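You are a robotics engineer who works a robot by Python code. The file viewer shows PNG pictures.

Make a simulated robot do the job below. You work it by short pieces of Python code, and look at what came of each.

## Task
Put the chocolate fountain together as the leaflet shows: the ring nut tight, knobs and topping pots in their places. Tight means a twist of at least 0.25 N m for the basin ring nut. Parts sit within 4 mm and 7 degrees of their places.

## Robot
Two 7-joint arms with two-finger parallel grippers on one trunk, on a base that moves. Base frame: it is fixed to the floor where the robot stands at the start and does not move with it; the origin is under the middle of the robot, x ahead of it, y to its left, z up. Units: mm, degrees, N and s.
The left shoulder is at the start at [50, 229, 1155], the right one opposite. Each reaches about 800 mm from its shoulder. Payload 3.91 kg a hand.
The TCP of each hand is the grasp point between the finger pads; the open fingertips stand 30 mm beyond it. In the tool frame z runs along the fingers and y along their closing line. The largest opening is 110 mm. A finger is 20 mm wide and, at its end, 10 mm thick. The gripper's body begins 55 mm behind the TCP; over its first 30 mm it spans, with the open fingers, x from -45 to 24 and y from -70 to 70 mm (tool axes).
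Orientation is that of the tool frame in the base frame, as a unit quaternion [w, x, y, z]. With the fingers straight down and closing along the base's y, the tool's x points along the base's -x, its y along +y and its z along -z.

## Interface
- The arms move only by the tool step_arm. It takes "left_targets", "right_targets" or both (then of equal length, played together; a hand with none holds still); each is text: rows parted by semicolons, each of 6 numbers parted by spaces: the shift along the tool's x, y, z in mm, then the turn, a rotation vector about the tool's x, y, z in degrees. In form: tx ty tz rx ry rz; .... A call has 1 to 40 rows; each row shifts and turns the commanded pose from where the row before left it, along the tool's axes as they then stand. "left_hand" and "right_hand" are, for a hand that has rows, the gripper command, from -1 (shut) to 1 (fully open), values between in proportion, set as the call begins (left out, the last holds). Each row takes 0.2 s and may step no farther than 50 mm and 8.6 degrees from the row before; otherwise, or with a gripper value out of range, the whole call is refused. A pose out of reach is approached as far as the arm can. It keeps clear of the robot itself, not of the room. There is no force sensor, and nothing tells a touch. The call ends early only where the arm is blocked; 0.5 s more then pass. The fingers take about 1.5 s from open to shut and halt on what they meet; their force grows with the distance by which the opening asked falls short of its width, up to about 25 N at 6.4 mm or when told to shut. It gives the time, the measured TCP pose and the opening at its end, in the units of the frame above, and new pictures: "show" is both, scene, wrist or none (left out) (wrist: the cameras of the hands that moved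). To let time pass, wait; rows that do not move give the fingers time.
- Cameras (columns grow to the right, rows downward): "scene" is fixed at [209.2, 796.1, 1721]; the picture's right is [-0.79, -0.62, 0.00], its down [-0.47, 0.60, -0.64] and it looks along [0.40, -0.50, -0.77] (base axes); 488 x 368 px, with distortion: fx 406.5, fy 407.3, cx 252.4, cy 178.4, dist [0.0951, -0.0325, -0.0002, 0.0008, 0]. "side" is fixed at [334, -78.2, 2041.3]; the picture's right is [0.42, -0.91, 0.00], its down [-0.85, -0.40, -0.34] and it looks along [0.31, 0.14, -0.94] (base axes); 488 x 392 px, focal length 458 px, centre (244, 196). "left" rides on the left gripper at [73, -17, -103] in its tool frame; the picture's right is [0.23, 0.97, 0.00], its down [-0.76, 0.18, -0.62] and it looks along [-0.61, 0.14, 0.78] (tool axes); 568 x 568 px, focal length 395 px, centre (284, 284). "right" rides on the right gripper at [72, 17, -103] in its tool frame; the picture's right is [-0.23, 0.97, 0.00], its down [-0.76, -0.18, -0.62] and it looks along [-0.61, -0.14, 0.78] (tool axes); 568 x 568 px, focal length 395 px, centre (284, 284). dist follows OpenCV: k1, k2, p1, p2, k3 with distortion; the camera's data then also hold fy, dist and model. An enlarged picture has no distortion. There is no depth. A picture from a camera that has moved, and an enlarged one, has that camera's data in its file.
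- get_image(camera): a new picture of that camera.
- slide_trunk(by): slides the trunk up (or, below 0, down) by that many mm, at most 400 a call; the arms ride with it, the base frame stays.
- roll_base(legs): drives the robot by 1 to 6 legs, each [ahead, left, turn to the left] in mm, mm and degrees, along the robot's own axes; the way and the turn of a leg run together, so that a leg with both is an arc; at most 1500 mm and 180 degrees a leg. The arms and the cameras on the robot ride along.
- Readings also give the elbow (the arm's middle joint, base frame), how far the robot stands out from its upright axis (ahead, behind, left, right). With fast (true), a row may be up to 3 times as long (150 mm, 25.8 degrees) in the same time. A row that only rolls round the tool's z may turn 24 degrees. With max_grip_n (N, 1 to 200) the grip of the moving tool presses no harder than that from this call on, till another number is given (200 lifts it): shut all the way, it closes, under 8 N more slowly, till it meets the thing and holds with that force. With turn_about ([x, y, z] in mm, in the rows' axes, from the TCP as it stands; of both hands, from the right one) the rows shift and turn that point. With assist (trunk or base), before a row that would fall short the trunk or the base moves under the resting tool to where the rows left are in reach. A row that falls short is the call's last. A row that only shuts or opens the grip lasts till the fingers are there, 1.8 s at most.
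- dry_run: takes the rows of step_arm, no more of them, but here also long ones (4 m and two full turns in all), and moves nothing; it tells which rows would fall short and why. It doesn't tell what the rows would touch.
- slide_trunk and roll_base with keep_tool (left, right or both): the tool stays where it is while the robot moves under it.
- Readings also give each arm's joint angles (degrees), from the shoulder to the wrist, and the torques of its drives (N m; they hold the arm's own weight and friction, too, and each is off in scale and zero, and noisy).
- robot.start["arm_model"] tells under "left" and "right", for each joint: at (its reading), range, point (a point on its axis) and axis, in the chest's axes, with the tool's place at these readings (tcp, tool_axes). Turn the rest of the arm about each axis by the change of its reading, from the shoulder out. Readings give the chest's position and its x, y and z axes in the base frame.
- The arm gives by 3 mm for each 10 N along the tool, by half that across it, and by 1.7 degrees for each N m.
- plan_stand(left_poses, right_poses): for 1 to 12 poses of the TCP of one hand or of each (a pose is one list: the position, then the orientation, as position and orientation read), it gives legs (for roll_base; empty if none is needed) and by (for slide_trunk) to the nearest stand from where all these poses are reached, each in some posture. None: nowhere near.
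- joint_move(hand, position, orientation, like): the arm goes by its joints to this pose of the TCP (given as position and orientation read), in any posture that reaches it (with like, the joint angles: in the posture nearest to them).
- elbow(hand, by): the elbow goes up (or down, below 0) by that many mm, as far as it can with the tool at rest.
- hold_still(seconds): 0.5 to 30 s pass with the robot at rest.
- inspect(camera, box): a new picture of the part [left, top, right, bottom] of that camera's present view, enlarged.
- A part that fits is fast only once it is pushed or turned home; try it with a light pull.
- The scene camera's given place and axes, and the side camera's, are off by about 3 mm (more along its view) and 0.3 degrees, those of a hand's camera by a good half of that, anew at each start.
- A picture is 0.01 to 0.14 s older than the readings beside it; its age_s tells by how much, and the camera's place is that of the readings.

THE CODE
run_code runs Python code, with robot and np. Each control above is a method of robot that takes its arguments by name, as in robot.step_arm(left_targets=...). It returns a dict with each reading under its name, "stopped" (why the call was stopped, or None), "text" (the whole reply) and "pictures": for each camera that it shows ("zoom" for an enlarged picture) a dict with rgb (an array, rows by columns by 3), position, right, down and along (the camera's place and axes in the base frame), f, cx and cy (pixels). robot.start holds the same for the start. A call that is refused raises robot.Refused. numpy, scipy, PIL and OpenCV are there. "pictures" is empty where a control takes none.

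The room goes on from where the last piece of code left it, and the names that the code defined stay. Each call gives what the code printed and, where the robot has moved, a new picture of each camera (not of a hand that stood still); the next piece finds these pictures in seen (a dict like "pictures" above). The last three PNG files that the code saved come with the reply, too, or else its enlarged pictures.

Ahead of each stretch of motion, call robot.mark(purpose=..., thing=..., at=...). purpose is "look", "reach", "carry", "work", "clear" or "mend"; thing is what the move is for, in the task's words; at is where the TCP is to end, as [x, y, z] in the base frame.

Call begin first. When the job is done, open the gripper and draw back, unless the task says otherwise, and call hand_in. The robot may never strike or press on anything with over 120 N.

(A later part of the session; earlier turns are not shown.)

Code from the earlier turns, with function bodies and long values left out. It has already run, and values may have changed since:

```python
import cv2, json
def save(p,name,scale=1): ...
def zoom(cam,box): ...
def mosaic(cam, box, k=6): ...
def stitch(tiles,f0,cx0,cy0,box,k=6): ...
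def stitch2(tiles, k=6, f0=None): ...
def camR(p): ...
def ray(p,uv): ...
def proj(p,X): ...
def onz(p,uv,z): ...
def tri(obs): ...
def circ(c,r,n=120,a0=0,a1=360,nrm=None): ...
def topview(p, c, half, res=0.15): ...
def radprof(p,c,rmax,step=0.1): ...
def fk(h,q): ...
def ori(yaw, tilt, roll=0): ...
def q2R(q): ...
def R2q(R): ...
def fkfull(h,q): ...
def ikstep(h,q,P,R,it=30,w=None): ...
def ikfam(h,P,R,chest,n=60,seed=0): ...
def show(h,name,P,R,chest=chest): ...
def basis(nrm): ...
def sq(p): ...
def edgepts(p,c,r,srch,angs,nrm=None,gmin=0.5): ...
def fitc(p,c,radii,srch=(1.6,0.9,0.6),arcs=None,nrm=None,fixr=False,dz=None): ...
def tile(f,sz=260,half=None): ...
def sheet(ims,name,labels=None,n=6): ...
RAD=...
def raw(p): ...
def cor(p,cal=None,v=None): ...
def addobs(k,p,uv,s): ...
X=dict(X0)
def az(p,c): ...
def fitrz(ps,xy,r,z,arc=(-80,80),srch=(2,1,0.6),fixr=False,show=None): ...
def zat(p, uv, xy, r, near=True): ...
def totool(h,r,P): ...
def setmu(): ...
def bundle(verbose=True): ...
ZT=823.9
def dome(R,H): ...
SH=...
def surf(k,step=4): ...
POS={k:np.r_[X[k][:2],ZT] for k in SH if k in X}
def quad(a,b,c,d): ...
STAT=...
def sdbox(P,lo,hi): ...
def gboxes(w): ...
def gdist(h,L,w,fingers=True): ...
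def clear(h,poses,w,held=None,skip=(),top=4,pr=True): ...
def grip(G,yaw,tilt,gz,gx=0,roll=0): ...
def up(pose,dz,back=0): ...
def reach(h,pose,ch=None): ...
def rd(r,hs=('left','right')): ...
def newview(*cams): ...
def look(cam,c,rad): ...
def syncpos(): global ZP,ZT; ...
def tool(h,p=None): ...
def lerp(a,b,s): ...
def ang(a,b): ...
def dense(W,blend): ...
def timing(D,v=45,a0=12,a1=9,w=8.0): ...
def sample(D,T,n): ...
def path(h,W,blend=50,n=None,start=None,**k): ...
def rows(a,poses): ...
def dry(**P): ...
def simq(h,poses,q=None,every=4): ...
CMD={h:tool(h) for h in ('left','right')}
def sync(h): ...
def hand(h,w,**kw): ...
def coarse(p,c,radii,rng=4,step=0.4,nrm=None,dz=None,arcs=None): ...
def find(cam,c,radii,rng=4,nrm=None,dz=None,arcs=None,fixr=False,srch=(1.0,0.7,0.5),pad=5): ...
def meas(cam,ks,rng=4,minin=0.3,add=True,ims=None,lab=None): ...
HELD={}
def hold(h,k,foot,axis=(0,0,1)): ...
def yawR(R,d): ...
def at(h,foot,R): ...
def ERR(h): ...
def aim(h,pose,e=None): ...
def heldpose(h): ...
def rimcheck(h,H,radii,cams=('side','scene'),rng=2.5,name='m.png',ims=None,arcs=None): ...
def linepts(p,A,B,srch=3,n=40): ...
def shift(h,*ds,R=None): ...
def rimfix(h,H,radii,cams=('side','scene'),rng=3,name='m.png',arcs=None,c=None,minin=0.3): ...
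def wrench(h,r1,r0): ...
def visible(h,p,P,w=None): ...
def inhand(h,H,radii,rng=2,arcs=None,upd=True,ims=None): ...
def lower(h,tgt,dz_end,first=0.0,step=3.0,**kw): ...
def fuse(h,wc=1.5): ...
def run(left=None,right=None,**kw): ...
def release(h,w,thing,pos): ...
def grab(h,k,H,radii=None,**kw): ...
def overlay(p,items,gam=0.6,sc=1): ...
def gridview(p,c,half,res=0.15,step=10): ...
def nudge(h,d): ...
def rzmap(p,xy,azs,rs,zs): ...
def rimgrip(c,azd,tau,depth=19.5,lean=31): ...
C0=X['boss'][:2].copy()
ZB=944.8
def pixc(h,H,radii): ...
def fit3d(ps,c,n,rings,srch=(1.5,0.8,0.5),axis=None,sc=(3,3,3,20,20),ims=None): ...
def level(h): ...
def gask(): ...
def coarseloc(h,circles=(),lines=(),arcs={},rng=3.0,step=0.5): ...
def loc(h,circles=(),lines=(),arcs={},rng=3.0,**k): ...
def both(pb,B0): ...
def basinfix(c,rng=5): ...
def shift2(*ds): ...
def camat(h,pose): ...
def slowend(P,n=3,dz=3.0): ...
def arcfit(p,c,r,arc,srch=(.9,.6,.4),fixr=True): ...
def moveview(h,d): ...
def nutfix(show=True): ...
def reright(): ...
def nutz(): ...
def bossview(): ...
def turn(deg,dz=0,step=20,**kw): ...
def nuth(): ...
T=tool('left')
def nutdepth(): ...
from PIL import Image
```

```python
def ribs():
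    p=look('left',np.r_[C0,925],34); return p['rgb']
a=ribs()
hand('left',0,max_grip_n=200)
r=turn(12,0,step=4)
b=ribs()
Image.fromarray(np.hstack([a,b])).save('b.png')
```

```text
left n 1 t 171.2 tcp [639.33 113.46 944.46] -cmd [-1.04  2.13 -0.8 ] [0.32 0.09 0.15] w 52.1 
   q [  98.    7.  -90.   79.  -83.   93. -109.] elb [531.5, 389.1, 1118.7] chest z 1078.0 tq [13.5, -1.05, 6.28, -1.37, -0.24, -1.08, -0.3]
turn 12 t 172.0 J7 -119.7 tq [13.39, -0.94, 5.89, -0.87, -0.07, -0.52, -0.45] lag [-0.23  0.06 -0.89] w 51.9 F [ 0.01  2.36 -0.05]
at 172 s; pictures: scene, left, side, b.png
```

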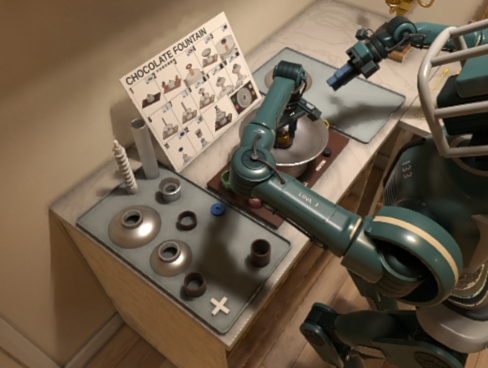

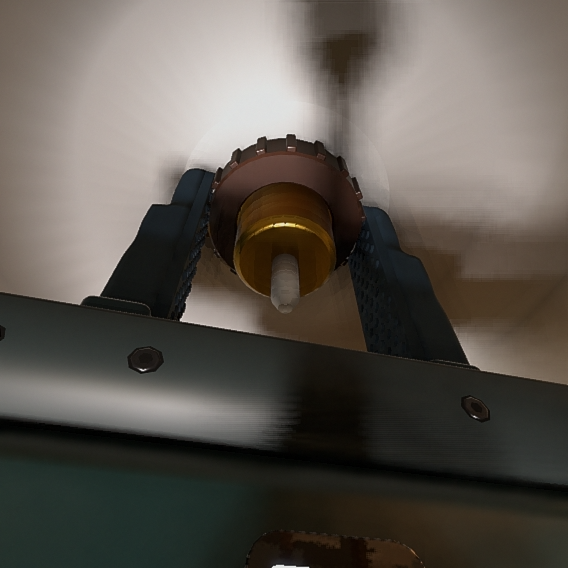

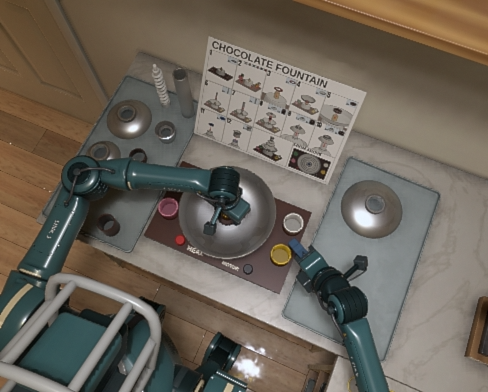

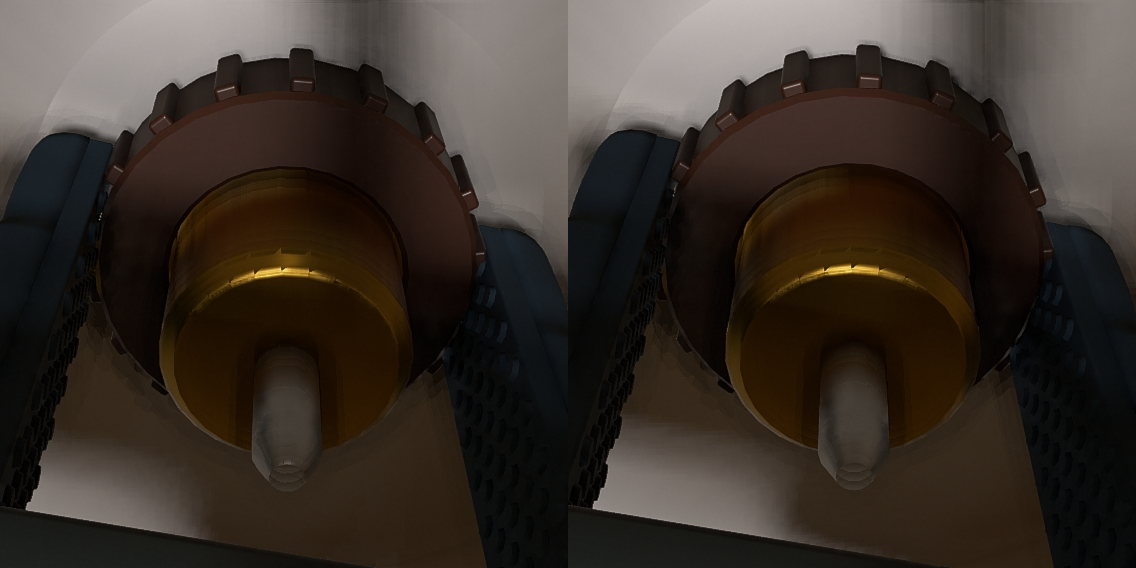

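```python
newview('left','right','side','scene')
ims=[];lab=[]
for cam in ('side','scene'):
    o=meas(cam,['basinP','whiteP','yellowP','pinkP','greenP'],add=False,ims=ims,lab=lab)
sheet(ims,'m.png')
for i in range(3):
    print(robot.get_image(camera='left').get('left_joint torques'))
```

```text
side basinP d [-0.01 -0.14] r [122.05] inl 0.80 
   side whiteP d [-0.02 -0.07] r [22.91 26.09] inl 0.97 
   side yellowP d [ 0.1  -0.06] r [22.91 26.05] inl 0.91 
   side pinkP d [ 0.11 -0.02] r [22.9  26.05] inl 0.91 
   side greenP d [4.75 0.98] r [23.45 26.25] inl 0.11 SKIP
   scene basinP d [-0.07 -0.01] r [122.05] inl 0.43 
   scene whiteP d [-3.01 -4.49] r [22.65 25.74] inl 0.18 SKIP
   scene yellowP d [-0.36 -0.5 ] r [22.44 25.81] inl 0.30 SKIP
   scene pinkP d [-3.9  -1.02] r [22.53 25.75] inl 0.15 SKIP
   scene greenP d [-0.02 -0.05] r [22.8  26.04] inl 0.50 
None
None
None
at 172 s; pictures: m.png
```

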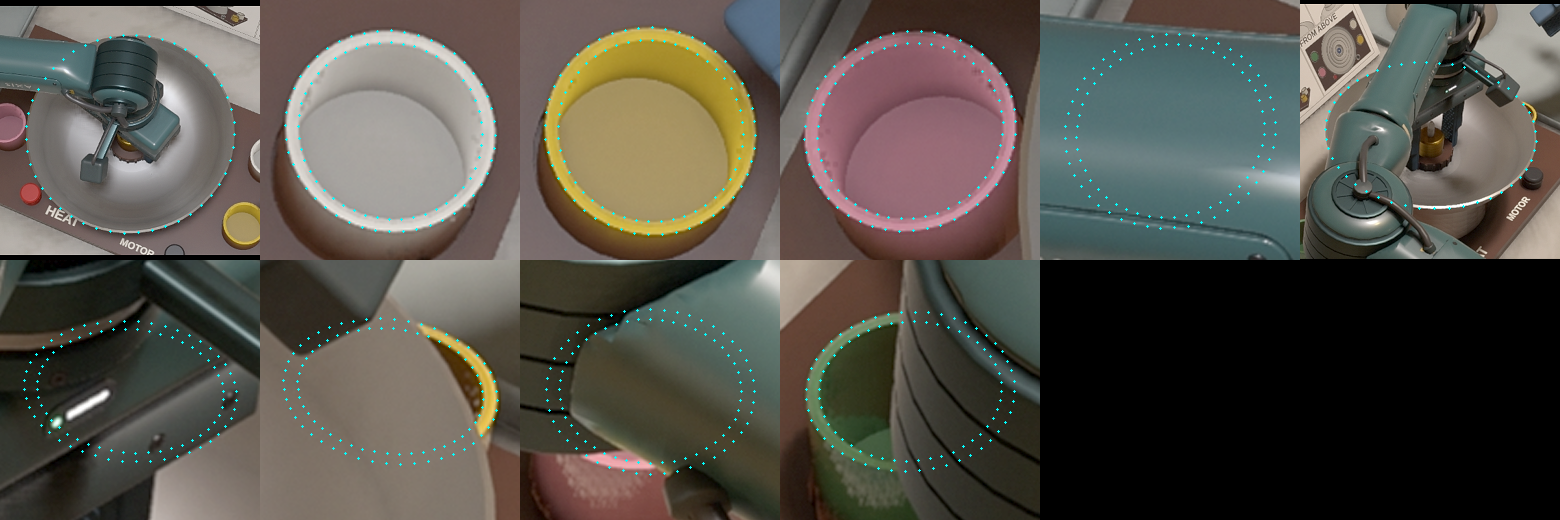

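```python
a=ribs()
r=turn(7,0,step=3.5)
b=ribs()
Image.fromarray(np.hstack([a,b])).save('b.png')
nutdepth()
```

```text
turn 7 t 172.8 J7 -126.9 tq [12.85, -0.94, 6.07, -0.99, 0.1, -0.54, -0.55] lag [-0.21  0.05 -0.71] w 51.9 F [0.6  2.62 0.13]
boss r [15.92 13.74] nut top [(np.float64(17.15), np.float64(922.69), 0.05), (np.float64(25.95), np.float64(922.5), 0.05)]
at 173 s; pictures: scene, left, side, b.png, a.png
```

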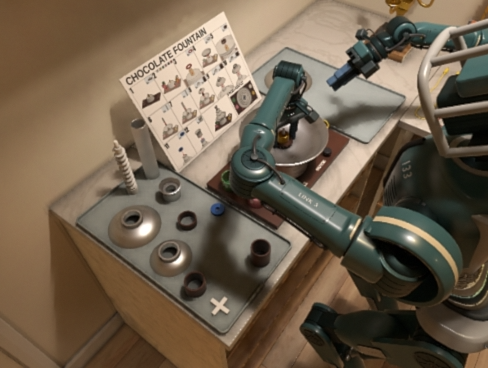

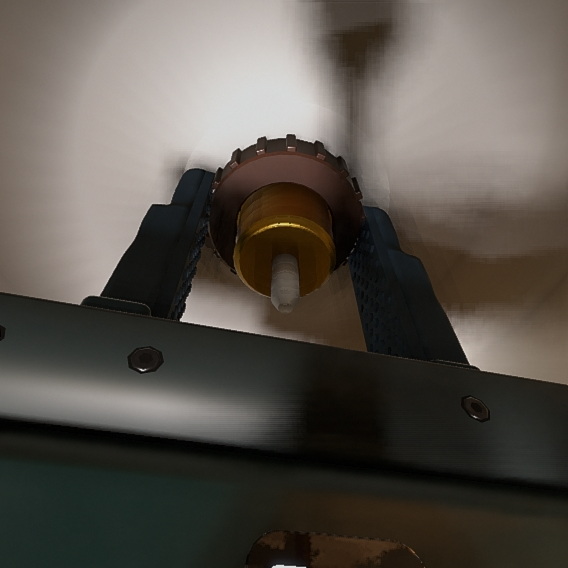

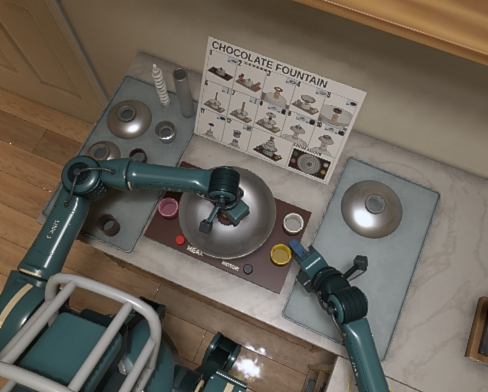

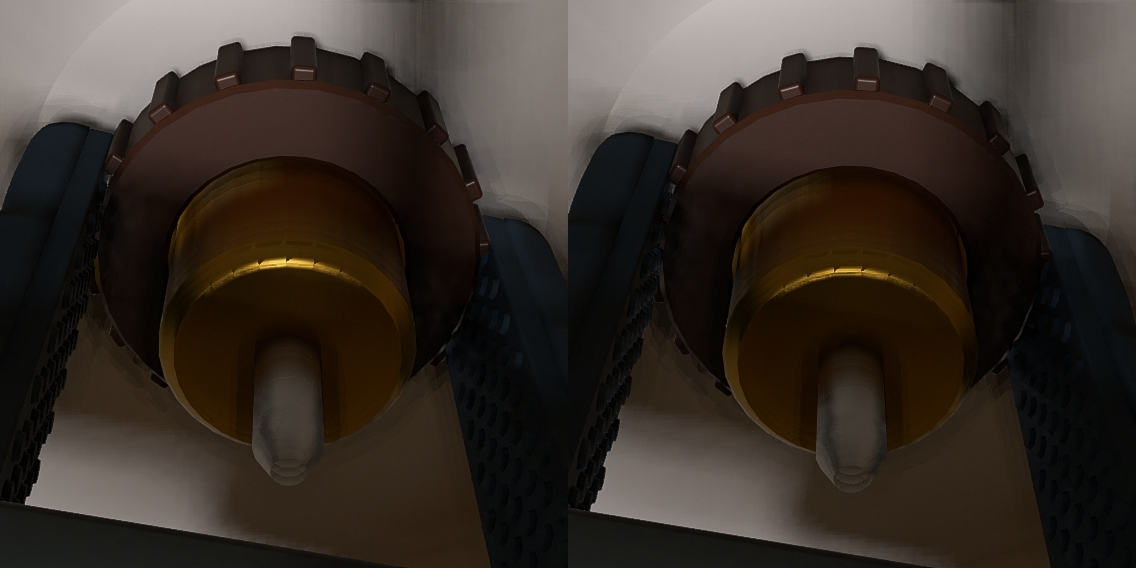

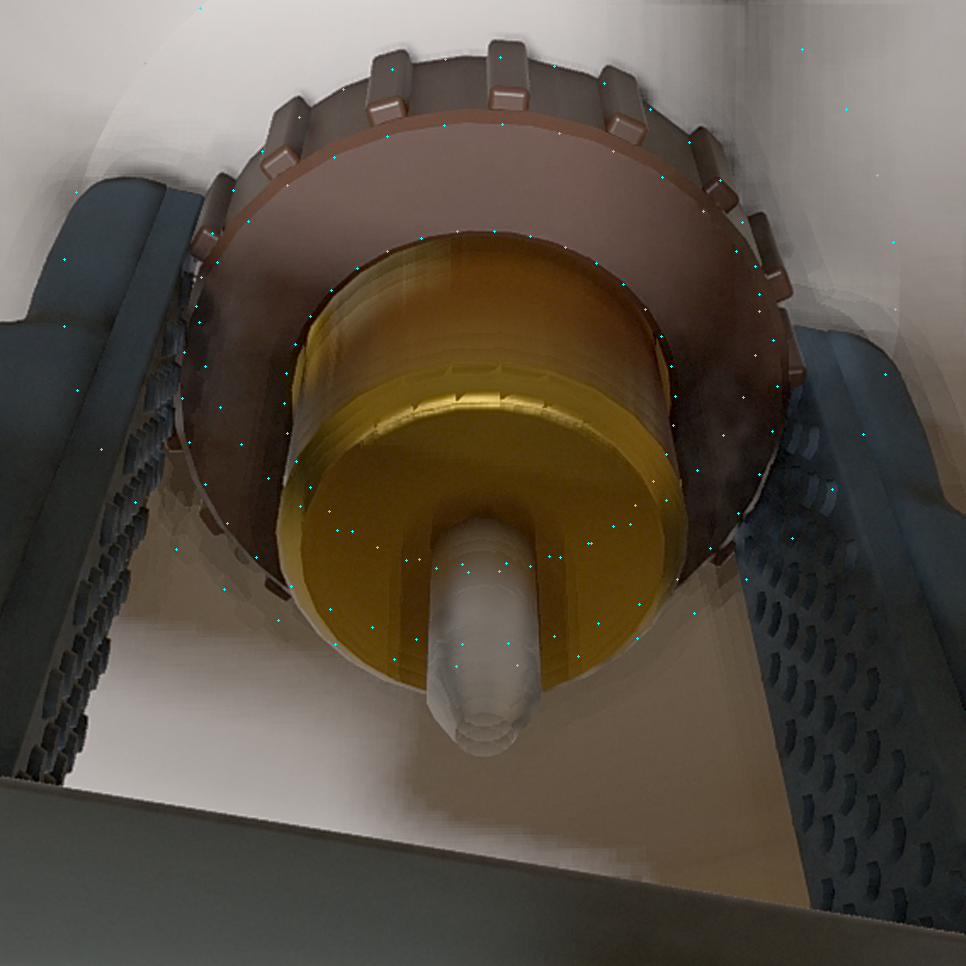

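```python
z=robot.inspect(camera='side',box=[200,60,290,135])['pictures']['zoom']['rgb']
z2=robot.inspect(camera='side',box=[275,75,365,150])['pictures']['zoom']['rgb']
z3=robot.inspect(camera='side',box=[192,105,282,180])['pictures']['zoom']['rgb']
z4=robot.inspect(camera='side',box=[255,112,345,187])['pictures']['zoom']['rgb']
def pad(a,h,w): return cv2.copyMakeBorder(a,0,h-a.shape[0],0,w-a.shape[1],cv2.BORDER_CONSTANT)
H=max(a.shape[0] for a in (z,z2,z3,z4)); W=max(a.shape[1] for a in (z,z2,z3,z4))
im=np.vstack([np.hstack([pad(z,H,W),pad(z2,H,W)]),np.hstack([pad(z3,H,W),pad(z4,H,W)])])
Image.fromarray(cv2.resize(im,None,fx=1.5,fy=1.5,interpolation=cv2.INTER_CUBIC)).save('a.png')
pa=look('scene',np.r_[904.7,430,920],115); pb=look('side',np.r_[904.7,430,920],85)
Image.fromarray(np.hstack([cv2.resize(q['rgb'],None,fx=700/q['rgb'].shape[0],fy=700/q['rgb'].shape[0],interpolation=cv2.INTER_CUBIC) for q in (pa,pb)])).save('b.png')
for k in ('auger','tube','spL','spM','spS','tierL','tierM','tierS','blue','crown'): print(k,SH[k])
print(STAT.keys())
import os; print(sorted(f for f in os.listdir('.') if not f[0].isdigit()))
```

```text
auger [(15.5, 0), (15.5, 165), (9, 165), (9, 178), (5, 178), (5, 193)]
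tube [(20, 0), (20, 195), (17, 195)]
spL [(24.5, 0), (24.5, 54), (20.5, 54)]
spM [(24.5, 0), (24.5, 36), (20.5, 36)]
spS [(24.5, 0), (24.5, 22), (20.5, 22)]
tierL [(85, 0), (70.25, 13.02), (49.6, 24.8), (26, 31), (26, 43), (20.5, 43)]
tierM [(67, 0), (56.75, 10.92), (42.400000000000006, 20.8), (26, 26), (26, 38), (20.5, 38)]
tierS [(51, 0), (44.75, 9.365999999999998), (36.0, 17.84), (26, 22.299999999999997), (26, 34.3), (20.5, 34.3)]
blue [(19, 0), (19, 8), (5, 8)]
crown [(24.5, 0), (24.5, 28), (30, 41), (26, 41)]
dict_keys(['leaflet', 'plate', 'candle'])
['.link', '.mark', '.new', '.shown', 'a.png', 'b.png', 'c.png', 'cab.png', 'fits.png', 'grip.png', 'hl.png', 'hr.png', 'hr2.png', 'leaf_rect.png', 'leaf_side.png', 'legs.png', 'loc.png', 'm.png', 'm2.png', 'now.json', 'pics', 'printed.txt', 'rz.png', 'scene_all.png', 'scene_left.png', 'scene_right.png', 'side_all.png', 'side_base.png', 'side_left.png', 'side_right.png', 'tips.png']
at 173 s; pictures: a.png, b.png
```

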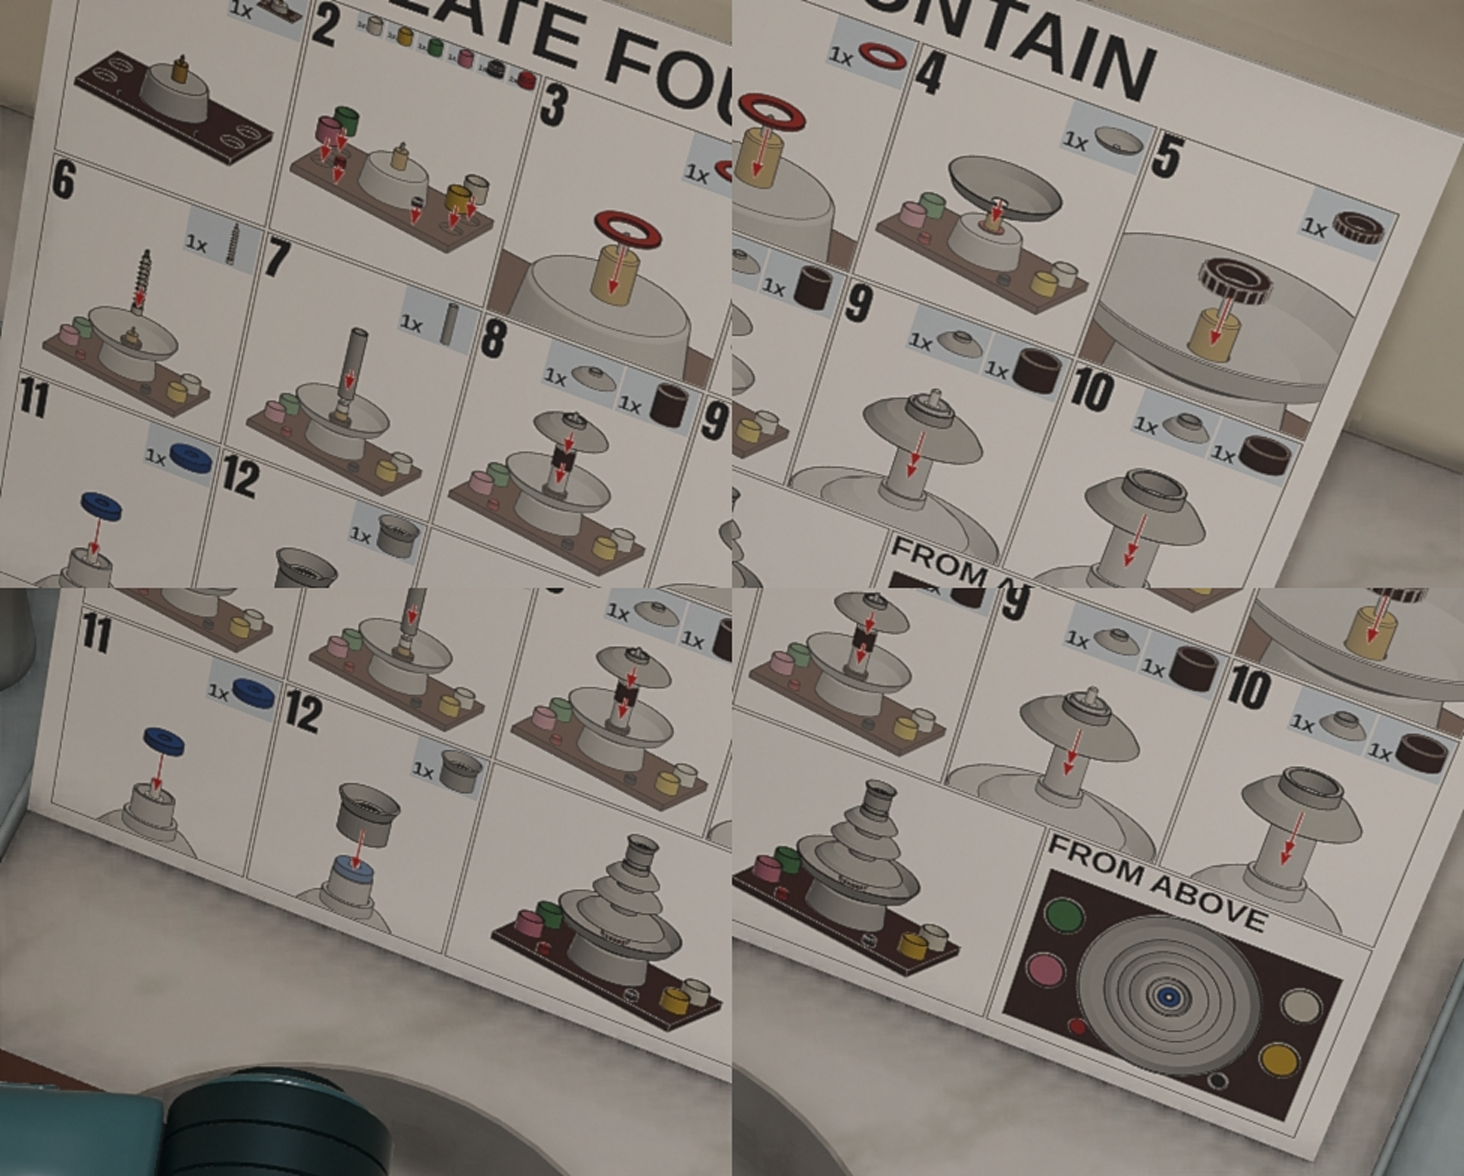

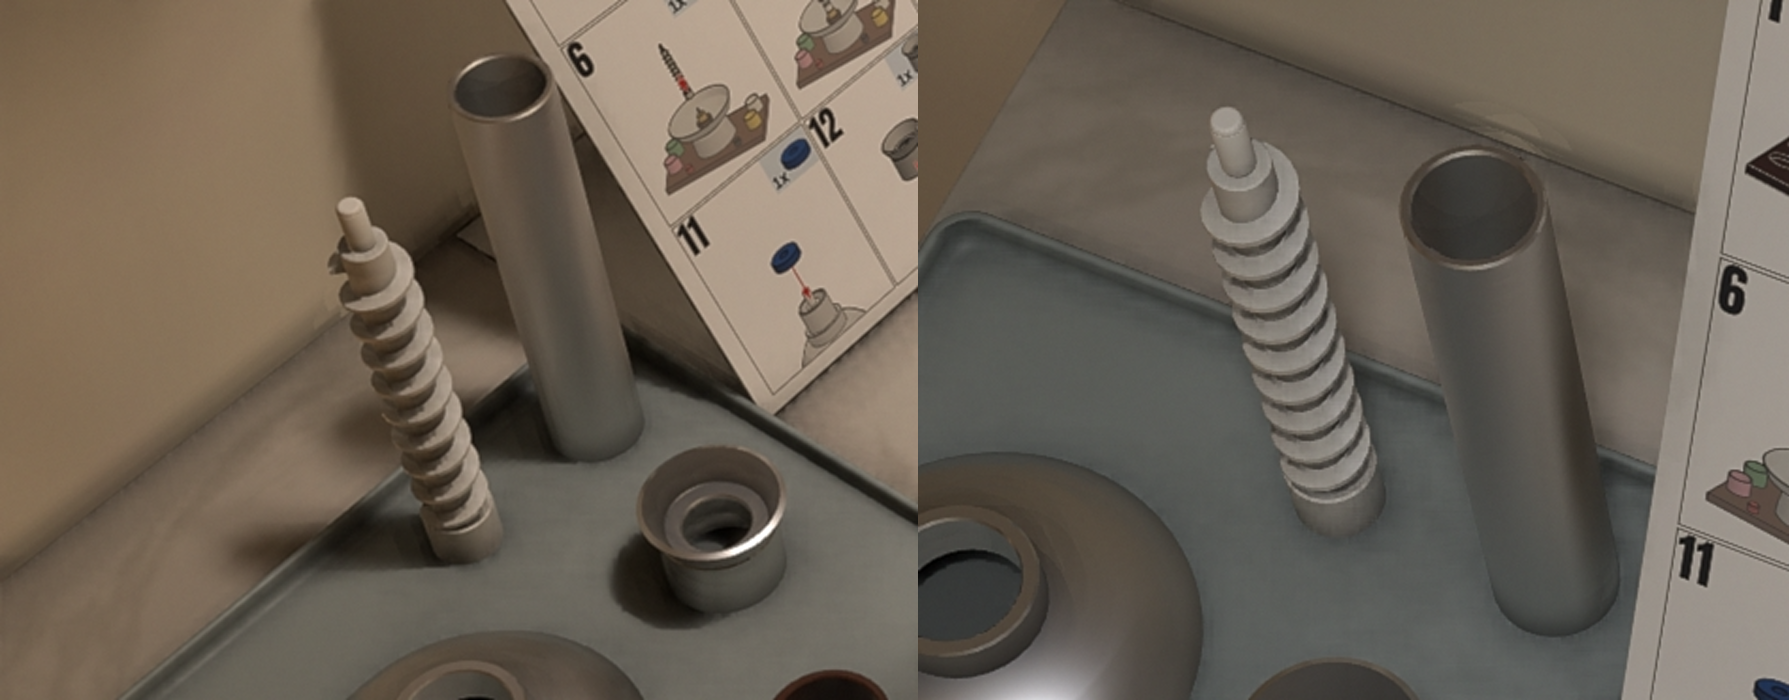

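```python
print(X['augertip'],X['auger'],X['tube'],X['drive'])
ims=[]; ob=[]
for cam in ('side','scene'):
    f=find(cam,X['augertip']-[0,0,15],[9.0],2); ims.append(tile(f,400)); print(cam,f['c'],f['r'],f['inl']); ob.append((f['p'],f['uv']))
print(tri(ob)); sheet(ims,'m.png')
GA=np.r_[POS['auger'][:2],ZT+148]
for yaw in (0,10,20):
    for tilt in (45,50,55,60):
        g=grip(GA,yaw,tilt,10)
        print(yaw,tilt,'reach',np.round(reach('left',g)),[np.round(reach('left',grip(np.r_[C0,ZB+148+dz],y,tilt,10))) for y in (-25,-40) for dz in (0,30)],end=' ')
        clear('left',[g],52,skip=('auger',),top=3)
R=CMD['left'][1]; print('yaw now',np.degrees(np.arctan2(R[1,0],R[0,0])))
print(robot.start['arm_model']['left'] if False else [j['range'] for j in robot.start['arm_model']['left']['joints']] if 'joints' in robot.start['arm_model']['left'] else robot.start['arm_model']['left'].keys())
```

```text
[ 904.71  451.24 1016.21] [ 904.71  451.24 1016.21] [ 906.22  376.64 1018.92] [639.96 113.14 964.83]
side [ 901.68  449.43 1001.21] [8.94] 0.725
scene [ 904.4   452.05 1001.21] [8.98] 0.21666666666666667
(array([904.15, 451.17, 999.52]), array([1.44, 1.44]))
0 45 reach 547.0 [np.float64(386.0), np.float64(399.0), np.float64(386.0), np.float64(400.0)]   clear left tube 14.1 fing+@0; auger 30.0 rail@0; leaflet 86.5 tip+@0
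0 50 reach 535.0 [np.float64(370.0), np.float64(383.0), np.float64(371.0), np.float64(383.0)]   clear left tube 14.2 fing+@0; auger 31.6 mount+@0; leaflet 86.5 tip+@0
0 55 reach 524.0 [np.float64(355.0), np.float64(367.0), np.float64(356.0), np.float64(368.0)]   clear left tube 14.3 fing+@0; auger 32.8 mount+@0; leaflet 86.5 tip+@0
0 60 reach 514.0 [np.float64(341.0), np.float64(353.0), np.float64(342.0), np.float64(353.0)]   clear left tube 14.4 fing+@0; auger 33.3 mount+@0; leaflet 86.4 tip+@0
10 45 reach 546.0 [np.float64(386.0), np.float64(399.0), np.float64(386.0), np.float64(400.0)]   clear left tube 12.7 mount+@0; auger 30.0 mount+@0; leaflet 85.1 fing+@0
10 50 reach 534.0 [np.float64(370.0), np.float64(383.0), np.float64(371.0), np.float64(383.0)]   clear left tube 13.3 fing+@0; auger 31.4 mount+@0; leaflet 85.0 fing+@0
10 55 reach 523.0 [np.float64(355.0), np.float64(367.0), np.float64(356.0), np.float64(368.0)]   clear left tube 13.3 fing+@0; auger 32.7 mount+@0; leaflet 84.8 fing+@0
10 60 reach 513.0 [np.float64(341.0), np.float64(353.0), np.float64(342.0), np.float64(353.0)]   clear left tube 13.3 fing+@0; auger 33.2 mount+@0; leaflet 84.6 fing+@0
20 45 reach 551.0 [np.float64(386.0), np.float64(399.0), np.float64(386.0), np.float64(400.0)]   clear left tube 3.8 rail@0; auger 29.9 mount-@0; leaflet 82.9 fing+@0
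20 50 reach 539.0 [np.float64(370.0), np.float64(383.0), np.float64(371.0), np.float64(383.0)]   clear left tube 4.4 rail@0; auger 31.5 mount-@0; leaflet 82.7 fing+@0
20 55 reach 528.0 [np.float64(355.0), np.float64(367.0), np.float64(356.0), np.float64(368.0)]   clear left tube 5.5 rail@0; auger 32.7 mount-@0; leaflet 82.6 fing+@0
20 60 reach 519.0 [np.float64(341.0), np.float64(353.0), np.float64(342.0), np.float64(353.0)]   clear left tube 7.0 rail@0; auger 33.2 mount-@0; leaflet 82.0 rail@0
yaw now 160.00000000000006
dict_keys(['at', 'range', 'point', 'axis', 'slides', 'tcp', 'tool_axes'])
at 173 s; pictures: m.png
```

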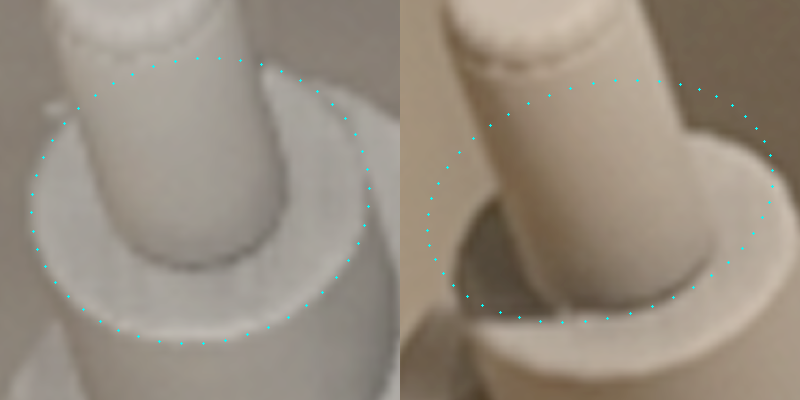

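```python
ims=[]
AU={}
for nm,z,r in (('tip',1016.2,[4.6]),('hub',995.5,[9.0])):
    ob=[]
    for cam in ('side','scene'):
        f=find(cam,np.r_[X['augertip'][:2],z],r,2,pad=8); ims.append(tile(f,380)); print(nm,cam,f['c'],f['r'],'%.2f'%f['inl']); ob.append((f['p'],f['uv']))
    AU[nm]=tri(ob); print(AU[nm])
sheet(ims,'m.png')
o=[]
for cam in ('side','scene'):
    p=look(cam,np.r_[X['augertip'][:2],835],24); a=az(p,X['augertip'])
    fr=fitrz([p],AU['hub'][0][:2],15,ZT,arc=(-70,70),srch=(1.5,.8,.4)) if False else None
    o.append(overlay(p,[(np.r_[AU['hub'][0][:2],ZT],15),(np.r_[AU['hub'][0][:2],ZT+22],15)],sc=1.6))
Image.fromarray(np.hstack([pad(a,max(b.shape[0] for b in o),a.shape[1]) for a in o])).save('a.png')
```

```text
tip side [ 904.34  451.9  1016.2 ] [4.28] 1.00
tip scene [ 904.66  451.37 1016.2 ] [4.3] 0.92
(array([ 904.08,  451.64, 1016.74]), array([0.04, 0.04]))
hub side [904.84 452.45 995.5 ] [8.92] 0.70
hub scene [905.63 451.06 995.5 ] [9.09] 0.80
(array([904.13, 451.76, 996.96]), array([0.08, 0.08]))
at 173 s; pictures: m.png, a.png
```

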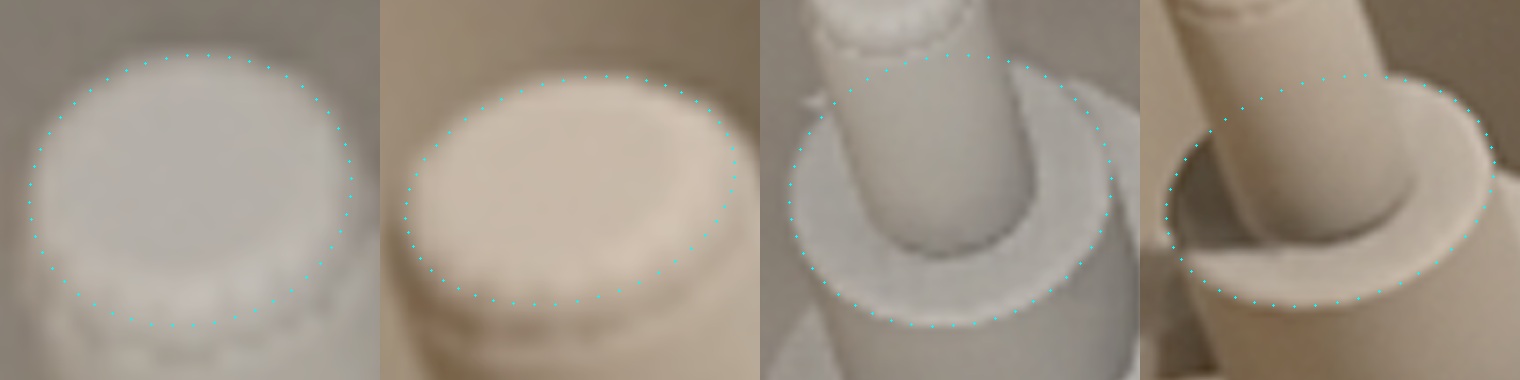

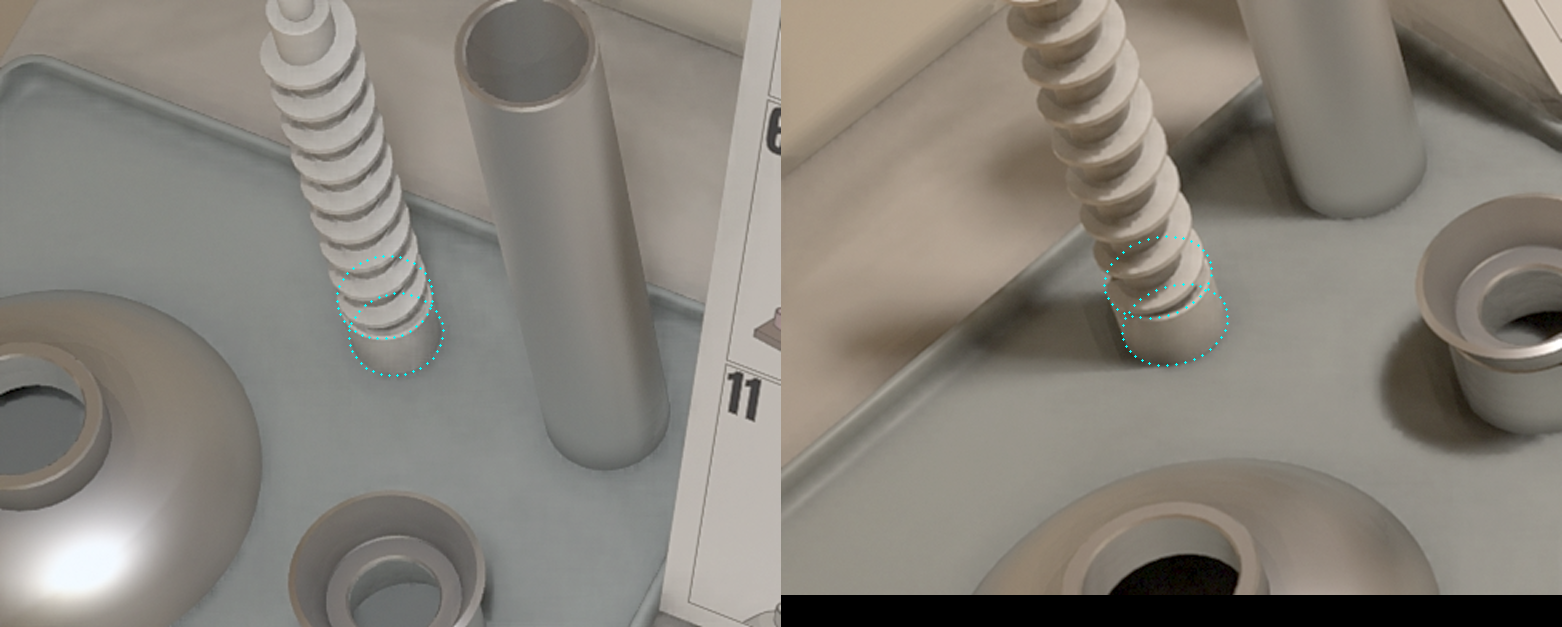

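```python
POS['auger']=np.r_[904.1,451.7,ZT]; X['augertip']=np.r_[904.1,451.7,1017.2]; X['augerhub']=np.r_[904.1,451.7,997.0]; RAD['augerhub']=[9.0]
GA=np.r_[POS['auger'][:2],ZT+140]
gA=grip(GA,0,50,10)
P0,R0=CMD['left']
pts=[[0,0,6],[0,0,22],[0,0,45],[1,4,70],[5,20,92],[12,48,108],[21,82,118],[30,112,122],[35,130,123]]
yaws=[-200,-188,-166,-143,-120,-97,-74,-52,-35]
A1=[(P0+np.array(d,float),ori(y,0)) for d,y in zip(pts,yaws)]
print(ang(R0,A1[0][1]))
pre=(gA[0]+[-75,0,22],gA[1])
A2=path('left',[(np.r_[740,420,1030.],ori(-8,36)),pre,gA],blend=[60,45],start=A1[-1],a0=16,a1=6)
print(len(A2)); POS['nut']=np.r_[C0,909]; 
clear('left',A1,63,skip=('nut',)); clear('left',A2,48,skip=('auger',)); clear('left',A2,48)
dry(left=A1+A2); q=simq('left',A1+A2)
```

```text
3.324988579709485e-14
14
  clear left basin 8.3 tip-@0; housing 13.8 tip+@1; gasket 15.0 tip+@0; nut 66.8 mount+@0
  clear left tube 16.7 fing+@13; auger 26.9 mount+@13; basin 80.6 tip+@1; leaflet 88.4 fing+@13
  clear left auger 8.5 tip+@11; tube 16.7 fing+@13; basin 80.6 tip+@1; leaflet 88.4 fing+@13
every row is in reach
    0 [  98.    7.  -89.   79.  -83.   94. -128.] elb [ 531.  390. 1120.] 
    4 [109.   8. -89.  75. -73.  98. -52.] elb [ 517.  398. 1177.] 
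    8 [116.  22. -96.  76. -68.  99.  20.] elb [ 490.  472. 1204.] 
    12 [114.  41. -97.  91. -82.  84.  29.] elb [ 449.  563. 1178.] 
    16 [ 107.   55. -100.   95. -109.   58.   43.] elb [ 409.  619. 1130.] 
    20 [  99.   43. -101.   72. -113.   45.   41.] elb [ 460.  573. 1110.] 
    22 [  97.   40. -101.   66. -111.   43.   38.] elb [ 471.  560. 1106.]
at 173 s; pictures: scene, side
```

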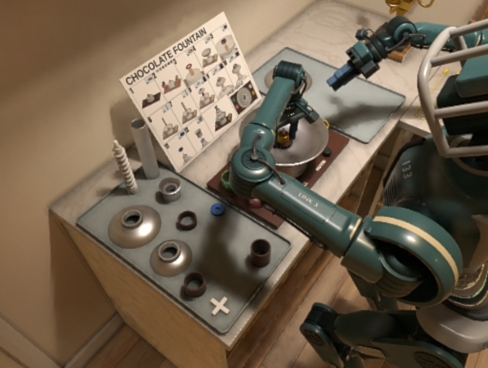

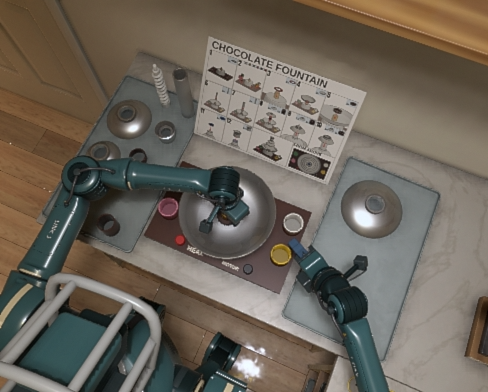

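```python
robot.mark(purpose='clear',thing='basin ring nut',at=A1[-1][0].round(0).tolist())
hand('left',66,quiet=True,max_grip_n=200); HELD.pop('left',None)
run(left=A1)
robot.mark(purpose='reach',thing='auger',at=gA[0].round(0).tolist())
run(left=A2,wl=48)
newview('side','scene')
ims=[]
f=find('left',X['augerhub'],[9.0],3,pad=12); print(f['c']-X['augerhub'],f['r'],f['inl']); ims.append(tile(f,400))
T=tool('left'); print('hub in tool',(f['c']-T[0])@T[1],'wanted',(X['augerhub']-gA[0])@gA[1]); sheet(ims,'m.png')
```

```text
Traceback (most recent call last):
  File "code107", line 3, in <module>
    run(left=A1)
    ~~~^^^^^^^^^
  File "code37", line 9, in run
    q=kw.pop('quiet',False); r=_run0(left=left,right=right,quiet=True,**kw)
                               ~~~~~^^^^^^^^^^^^^^^^^^^^^^^^^^^^^^^^^^^^^^^
  File "code23", line 74, in run
    r=robot.step_arm(**a,**kw); LAST=r
Refused: row 2 steps farther than a row can; nothing moved
at 173 s; pictures: scene, left, side
```

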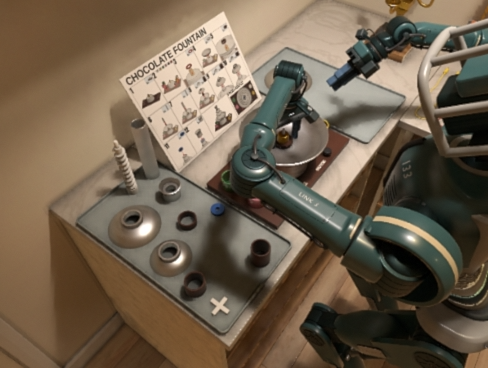

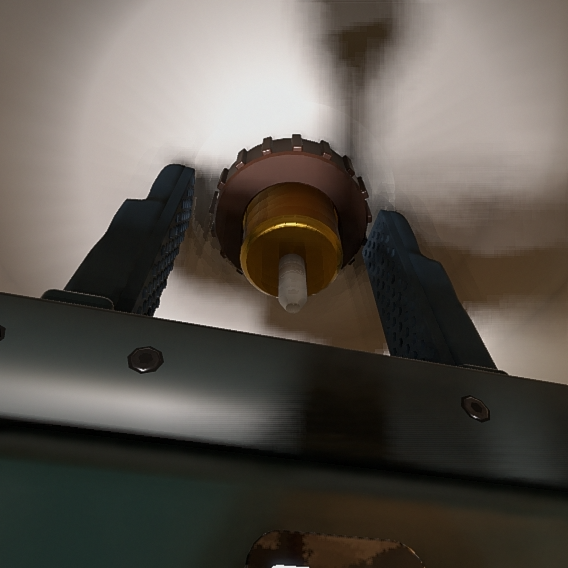

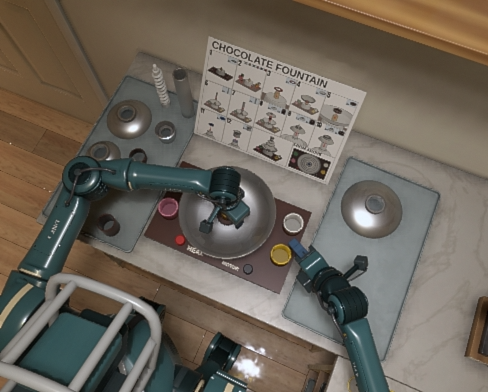

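```python
P0,R0=CMD['left']
W=[(P0+[0,0,70],ori(-172,0)),(np.r_[665,230,1075.],ori(-110,0)),(np.r_[720,385,1050.],ori(-35,22)),pre,gA]
A=path('left',W,blend=[30,60,60,40],a0=14,a1=6,w=8.4)
k=next(i for i,p in enumerate(A) if p[0][2]>P0[2]+55)+1
print(len(A),k,[np.round(p[0]) for p in A[:k+2]])
clear('left',A[:k],66,skip=('nut',)); clear('left',A[k:],48,skip=('auger',)); clear('left',A[k:],48)
print([ (round(np.linalg.norm(b[0]-a[0])),round(ang(a[1],b[1]),1)) for a,b in zip([CMD['left']]+A[:-1],A)])
dry(left=A); q=simq('left',A)
```

```text
32 5 [array([640., 111., 950.]), array([640., 111., 961.]), array([640., 111., 978.]), array([640., 111., 999.]), array([ 641.,  116., 1016.]), array([ 644.,  130., 1025.]), array([ 648.,  146., 1033.])]
  clear left basin 6.8 tip-@0; gasket 14.0 tip+@0; housing 15.4 tip+@1; nut 65.6 mount+@0
  clear left tube 16.7 fing+@26; auger 26.9 mount+@26; housing 30.2 tip-@0; basin 70.2 tip+@2
  clear left auger 8.5 tip+@24; tube 16.7 fing+@26; housing 30.2 tip-@0; basin 70.2 tip+@2
[(5, np.float64(1.9)), (11, np.float64(4.4)), (17, np.float64(6.9)), (21, np.float64(8.2)), (18, np.float64(8.2)), (17, np.float64(8.2)), (18, np.float64(8.2)), (18, np.float64(8.2)), (18, np.float64(8.2)), (18, np.float64(8.2)), (18, np.float64(8.2)), (17, np.float64(8.2)), (17, np.float64(8.2)), (17, np.float64(8.2)), (18, np.float64(8.2)), (18, np.float64(8.2)), (18, np.float64(8.2)), (18, np.float64(8.2)), (18, np.float64(8.2)), (18, np.float64(8.2)), (18, np.float64(8.2)), (20, np.float64(8.2)), (23, np.float64(8.2)), (25, np.float64(8.2)), (25, np.float64(8.2)), (22, np.float64(7.4)), (23, np.float64(6.3)), (28, np.float64(3.1)), (22, np.float64(0.4)), (17, np.float64(0.0)), (11, np.float64(0.0)), (5, np.float64(0.0))]
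every row is in reach
    0 [  98.    7.  -89.   79.  -83.   93. -126.] elb [ 531.  391. 1120.] 
    4 [ 105.    6.  -87.   75.  -77.   98. -100.] elb [ 523.  388. 1158.] 
    8 [109.  15. -88.  78. -73. 100. -73.] elb [ 511.  435. 1178.] 
    12 [112.  24. -90.  79. -71. 101. -47.] elb [ 493.  481. 1189.] 
    16 [111.  37. -89.  84. -74.  93. -24.] elb [ 467.  544. 1169.] 
    20 [109.  48. -90.  88. -79.  84.   0.] elb [ 434.  591. 1151.] 
    24 [ 104.   54.  -94.   91. -101.   62.   27.] elb [ 416.  614. 1123.] 
    28 [  97.   46.  -96.   77. -116.   48.   42.] elb [ 450.  585. 1102.] 
    31 [  95.   41.  -96.   66. -113.   45.   37.] elb [ 471.  561. 1096.]
at 173 s; pictures: scene, side
```

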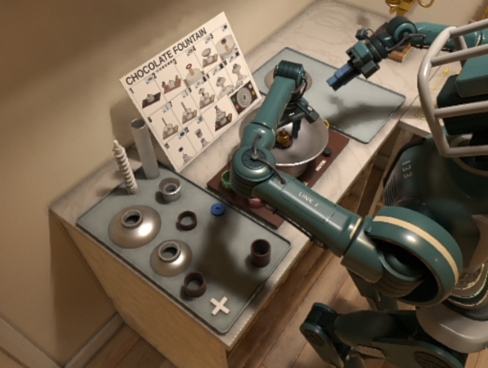

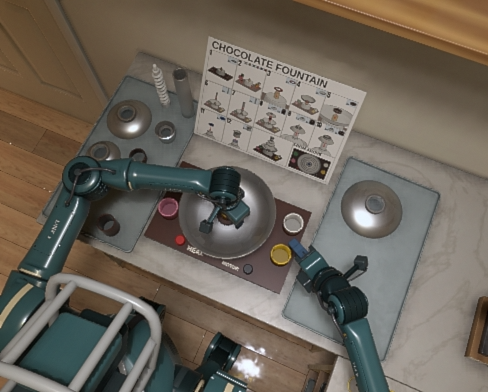

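```python
robot.mark(purpose='clear',thing='basin ring nut',at=A[3][0].round(0).tolist())
run(left=A[:4],quiet=True)
robot.mark(purpose='reach',thing='auger',at=gA[0].round(0).tolist())
run(left=A[4:],wl=48)
newview('side','scene')
ims=[]
f=find('left',X['augerhub'],[9.0],3,pad=12); print(f['c']-X['augerhub'],f['r'],f['inl']); ims.append(tile(f,400))
T=tool('left'); print('hub in tool',(f['c']-T[0])@T[1],'wanted',(X['augerhub']-gA[0])@gA[1]); sheet(ims,'m.png')
```

```text
left n 28 t 180.5 tcp [896.03 452.36 970.04] -cmd [-0.41  0.66  0.31] [ 0.11  0.32 -0.29] w 48.0 
   q [  95.   40.  -97.   66. -112.   44.   36.] elb [471.5, 559.2, 1099.9] chest z 1079.4 tq [14.47, -0.38, 5.5, -0.97, -0.45, -0.69, 0.0]
[0.2  0.64 0.  ] [8.96] 0.775
hub in tool [ 25.91  -0.08 -11.14] wanted [ 25.81   0.   -11.66]
at 181 s; pictures: scene, left, side, m.png
```

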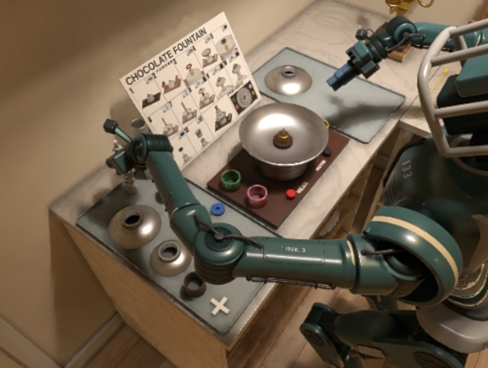

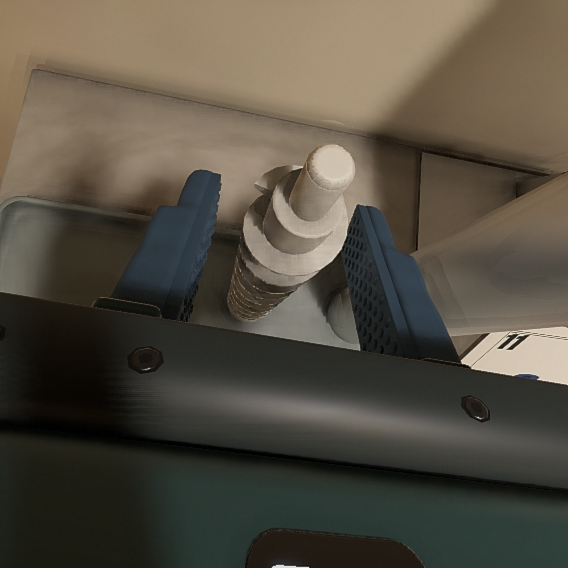

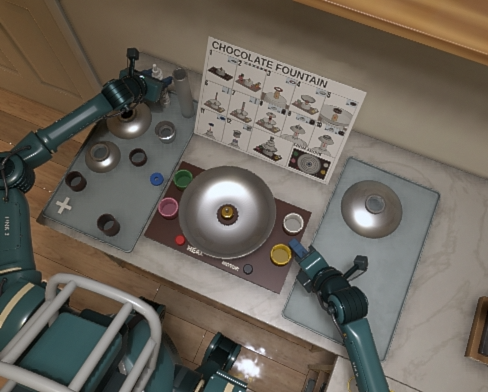

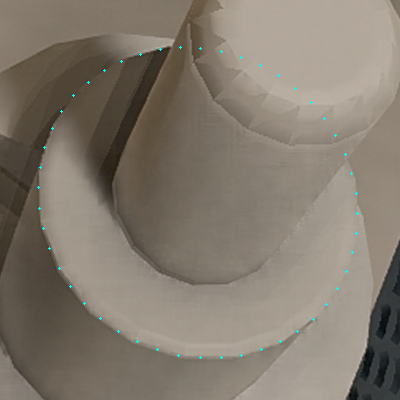

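```python
ims=[]
for nm,c,r in (('nut',np.r_[C0,923],[25.95]),('boss',np.r_[C0,ZB],[13.5]),('pin',np.r_[C0,965],[2.3])):
    ob=[]
    for cam in ('side','scene'):
        f=find(cam,c,r,1.5,pad=8); ims.append(tile(f,260)); print(nm,cam,f['c'],f['r'],'%.2f'%f['inl']); ob.append((f['p'],f['uv']))
    print('  ',tri(ob))
sheet(ims,'m.png')
pb=look('left',np.r_[904.1,451.7,960],45)
def augfit(h='left',c=None,n=None):
    """auger's top in the hand camera"""
    T=tool(h); ims=[]
    if c is None: F,n=heldpose(h); c=F+173.7*n
    f=find(h,c,[9.0],2.5,pad=12,nrm=n); g=find(h,f['c']+19.4*np.array(n),[4.4],2,pad=8,nrm=n)
    print('   hub',(f['c']-T[0])@T[1],f['r'],'%.2f'%f['inl'],'tip',(g['c']-T[0])@T[1],g['r'],'%.2f'%g['inl']); return f,g
f0,g0=augfit(c=X['augerhub'],n=np.array([0,0,1.]))
r=hand('left',0)
f1,g1=augfit(c=X['augerhub'],n=np.array([0,0,1.]))
pa=look('left',np.r_[904.1,451.7,960],45)
Image.fromarray(np.hstack([pb['rgb'],pa['rgb']])).save('a.png')
```

```text
nut side [640.57 113.35 923.  ] [26.41] 0.75
nut scene [639.06 112.55 923.  ] [26.15] 0.29
   (array([639.62, 113.03, 923.56]), array([0.79, 0.79]))
boss side [639.66 112.79 944.8 ] [13.76] 0.86
boss scene [640.86 112.3  944.8 ] [13.63] 0.85
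   (array([639.99, 112.83, 945.39]), array([0.49, 0.49]))
pin side [639.84 112.87 965.  ] [1.61] 1.00
pin scene [640.19 112.85 965.  ] [2.19] 0.86
   (array([639.98, 112.91, 965.06]), array([0.16, 0.16]))
   hub [ 25.91  -0.08 -11.14] [8.97] 0.77 tip [ 40.45  -0.25 -23.98] [4.87] 0.89
left n 1 t 181.3 tcp [896.11 452.22 970.09] -cmd [-0.33  0.52  0.36] [ 0.08  0.3  -0.3 ] w 27.8 
   q [  95.   40.  -97.   66. -112.   44.   36.] elb [471.5, 559.2, 1099.9] chest z 1079.4 tq [14.71, -0.43, 5.43, -1.37, -0.3, -0.66, -0.09]
   hub [ 25.99   0.14 -10.95] [8.98] 0.75 tip [ 40.54   0.02 -23.79] [4.87] 0.91
at 181 s; pictures: scene, left, side, m.png, a.png
```

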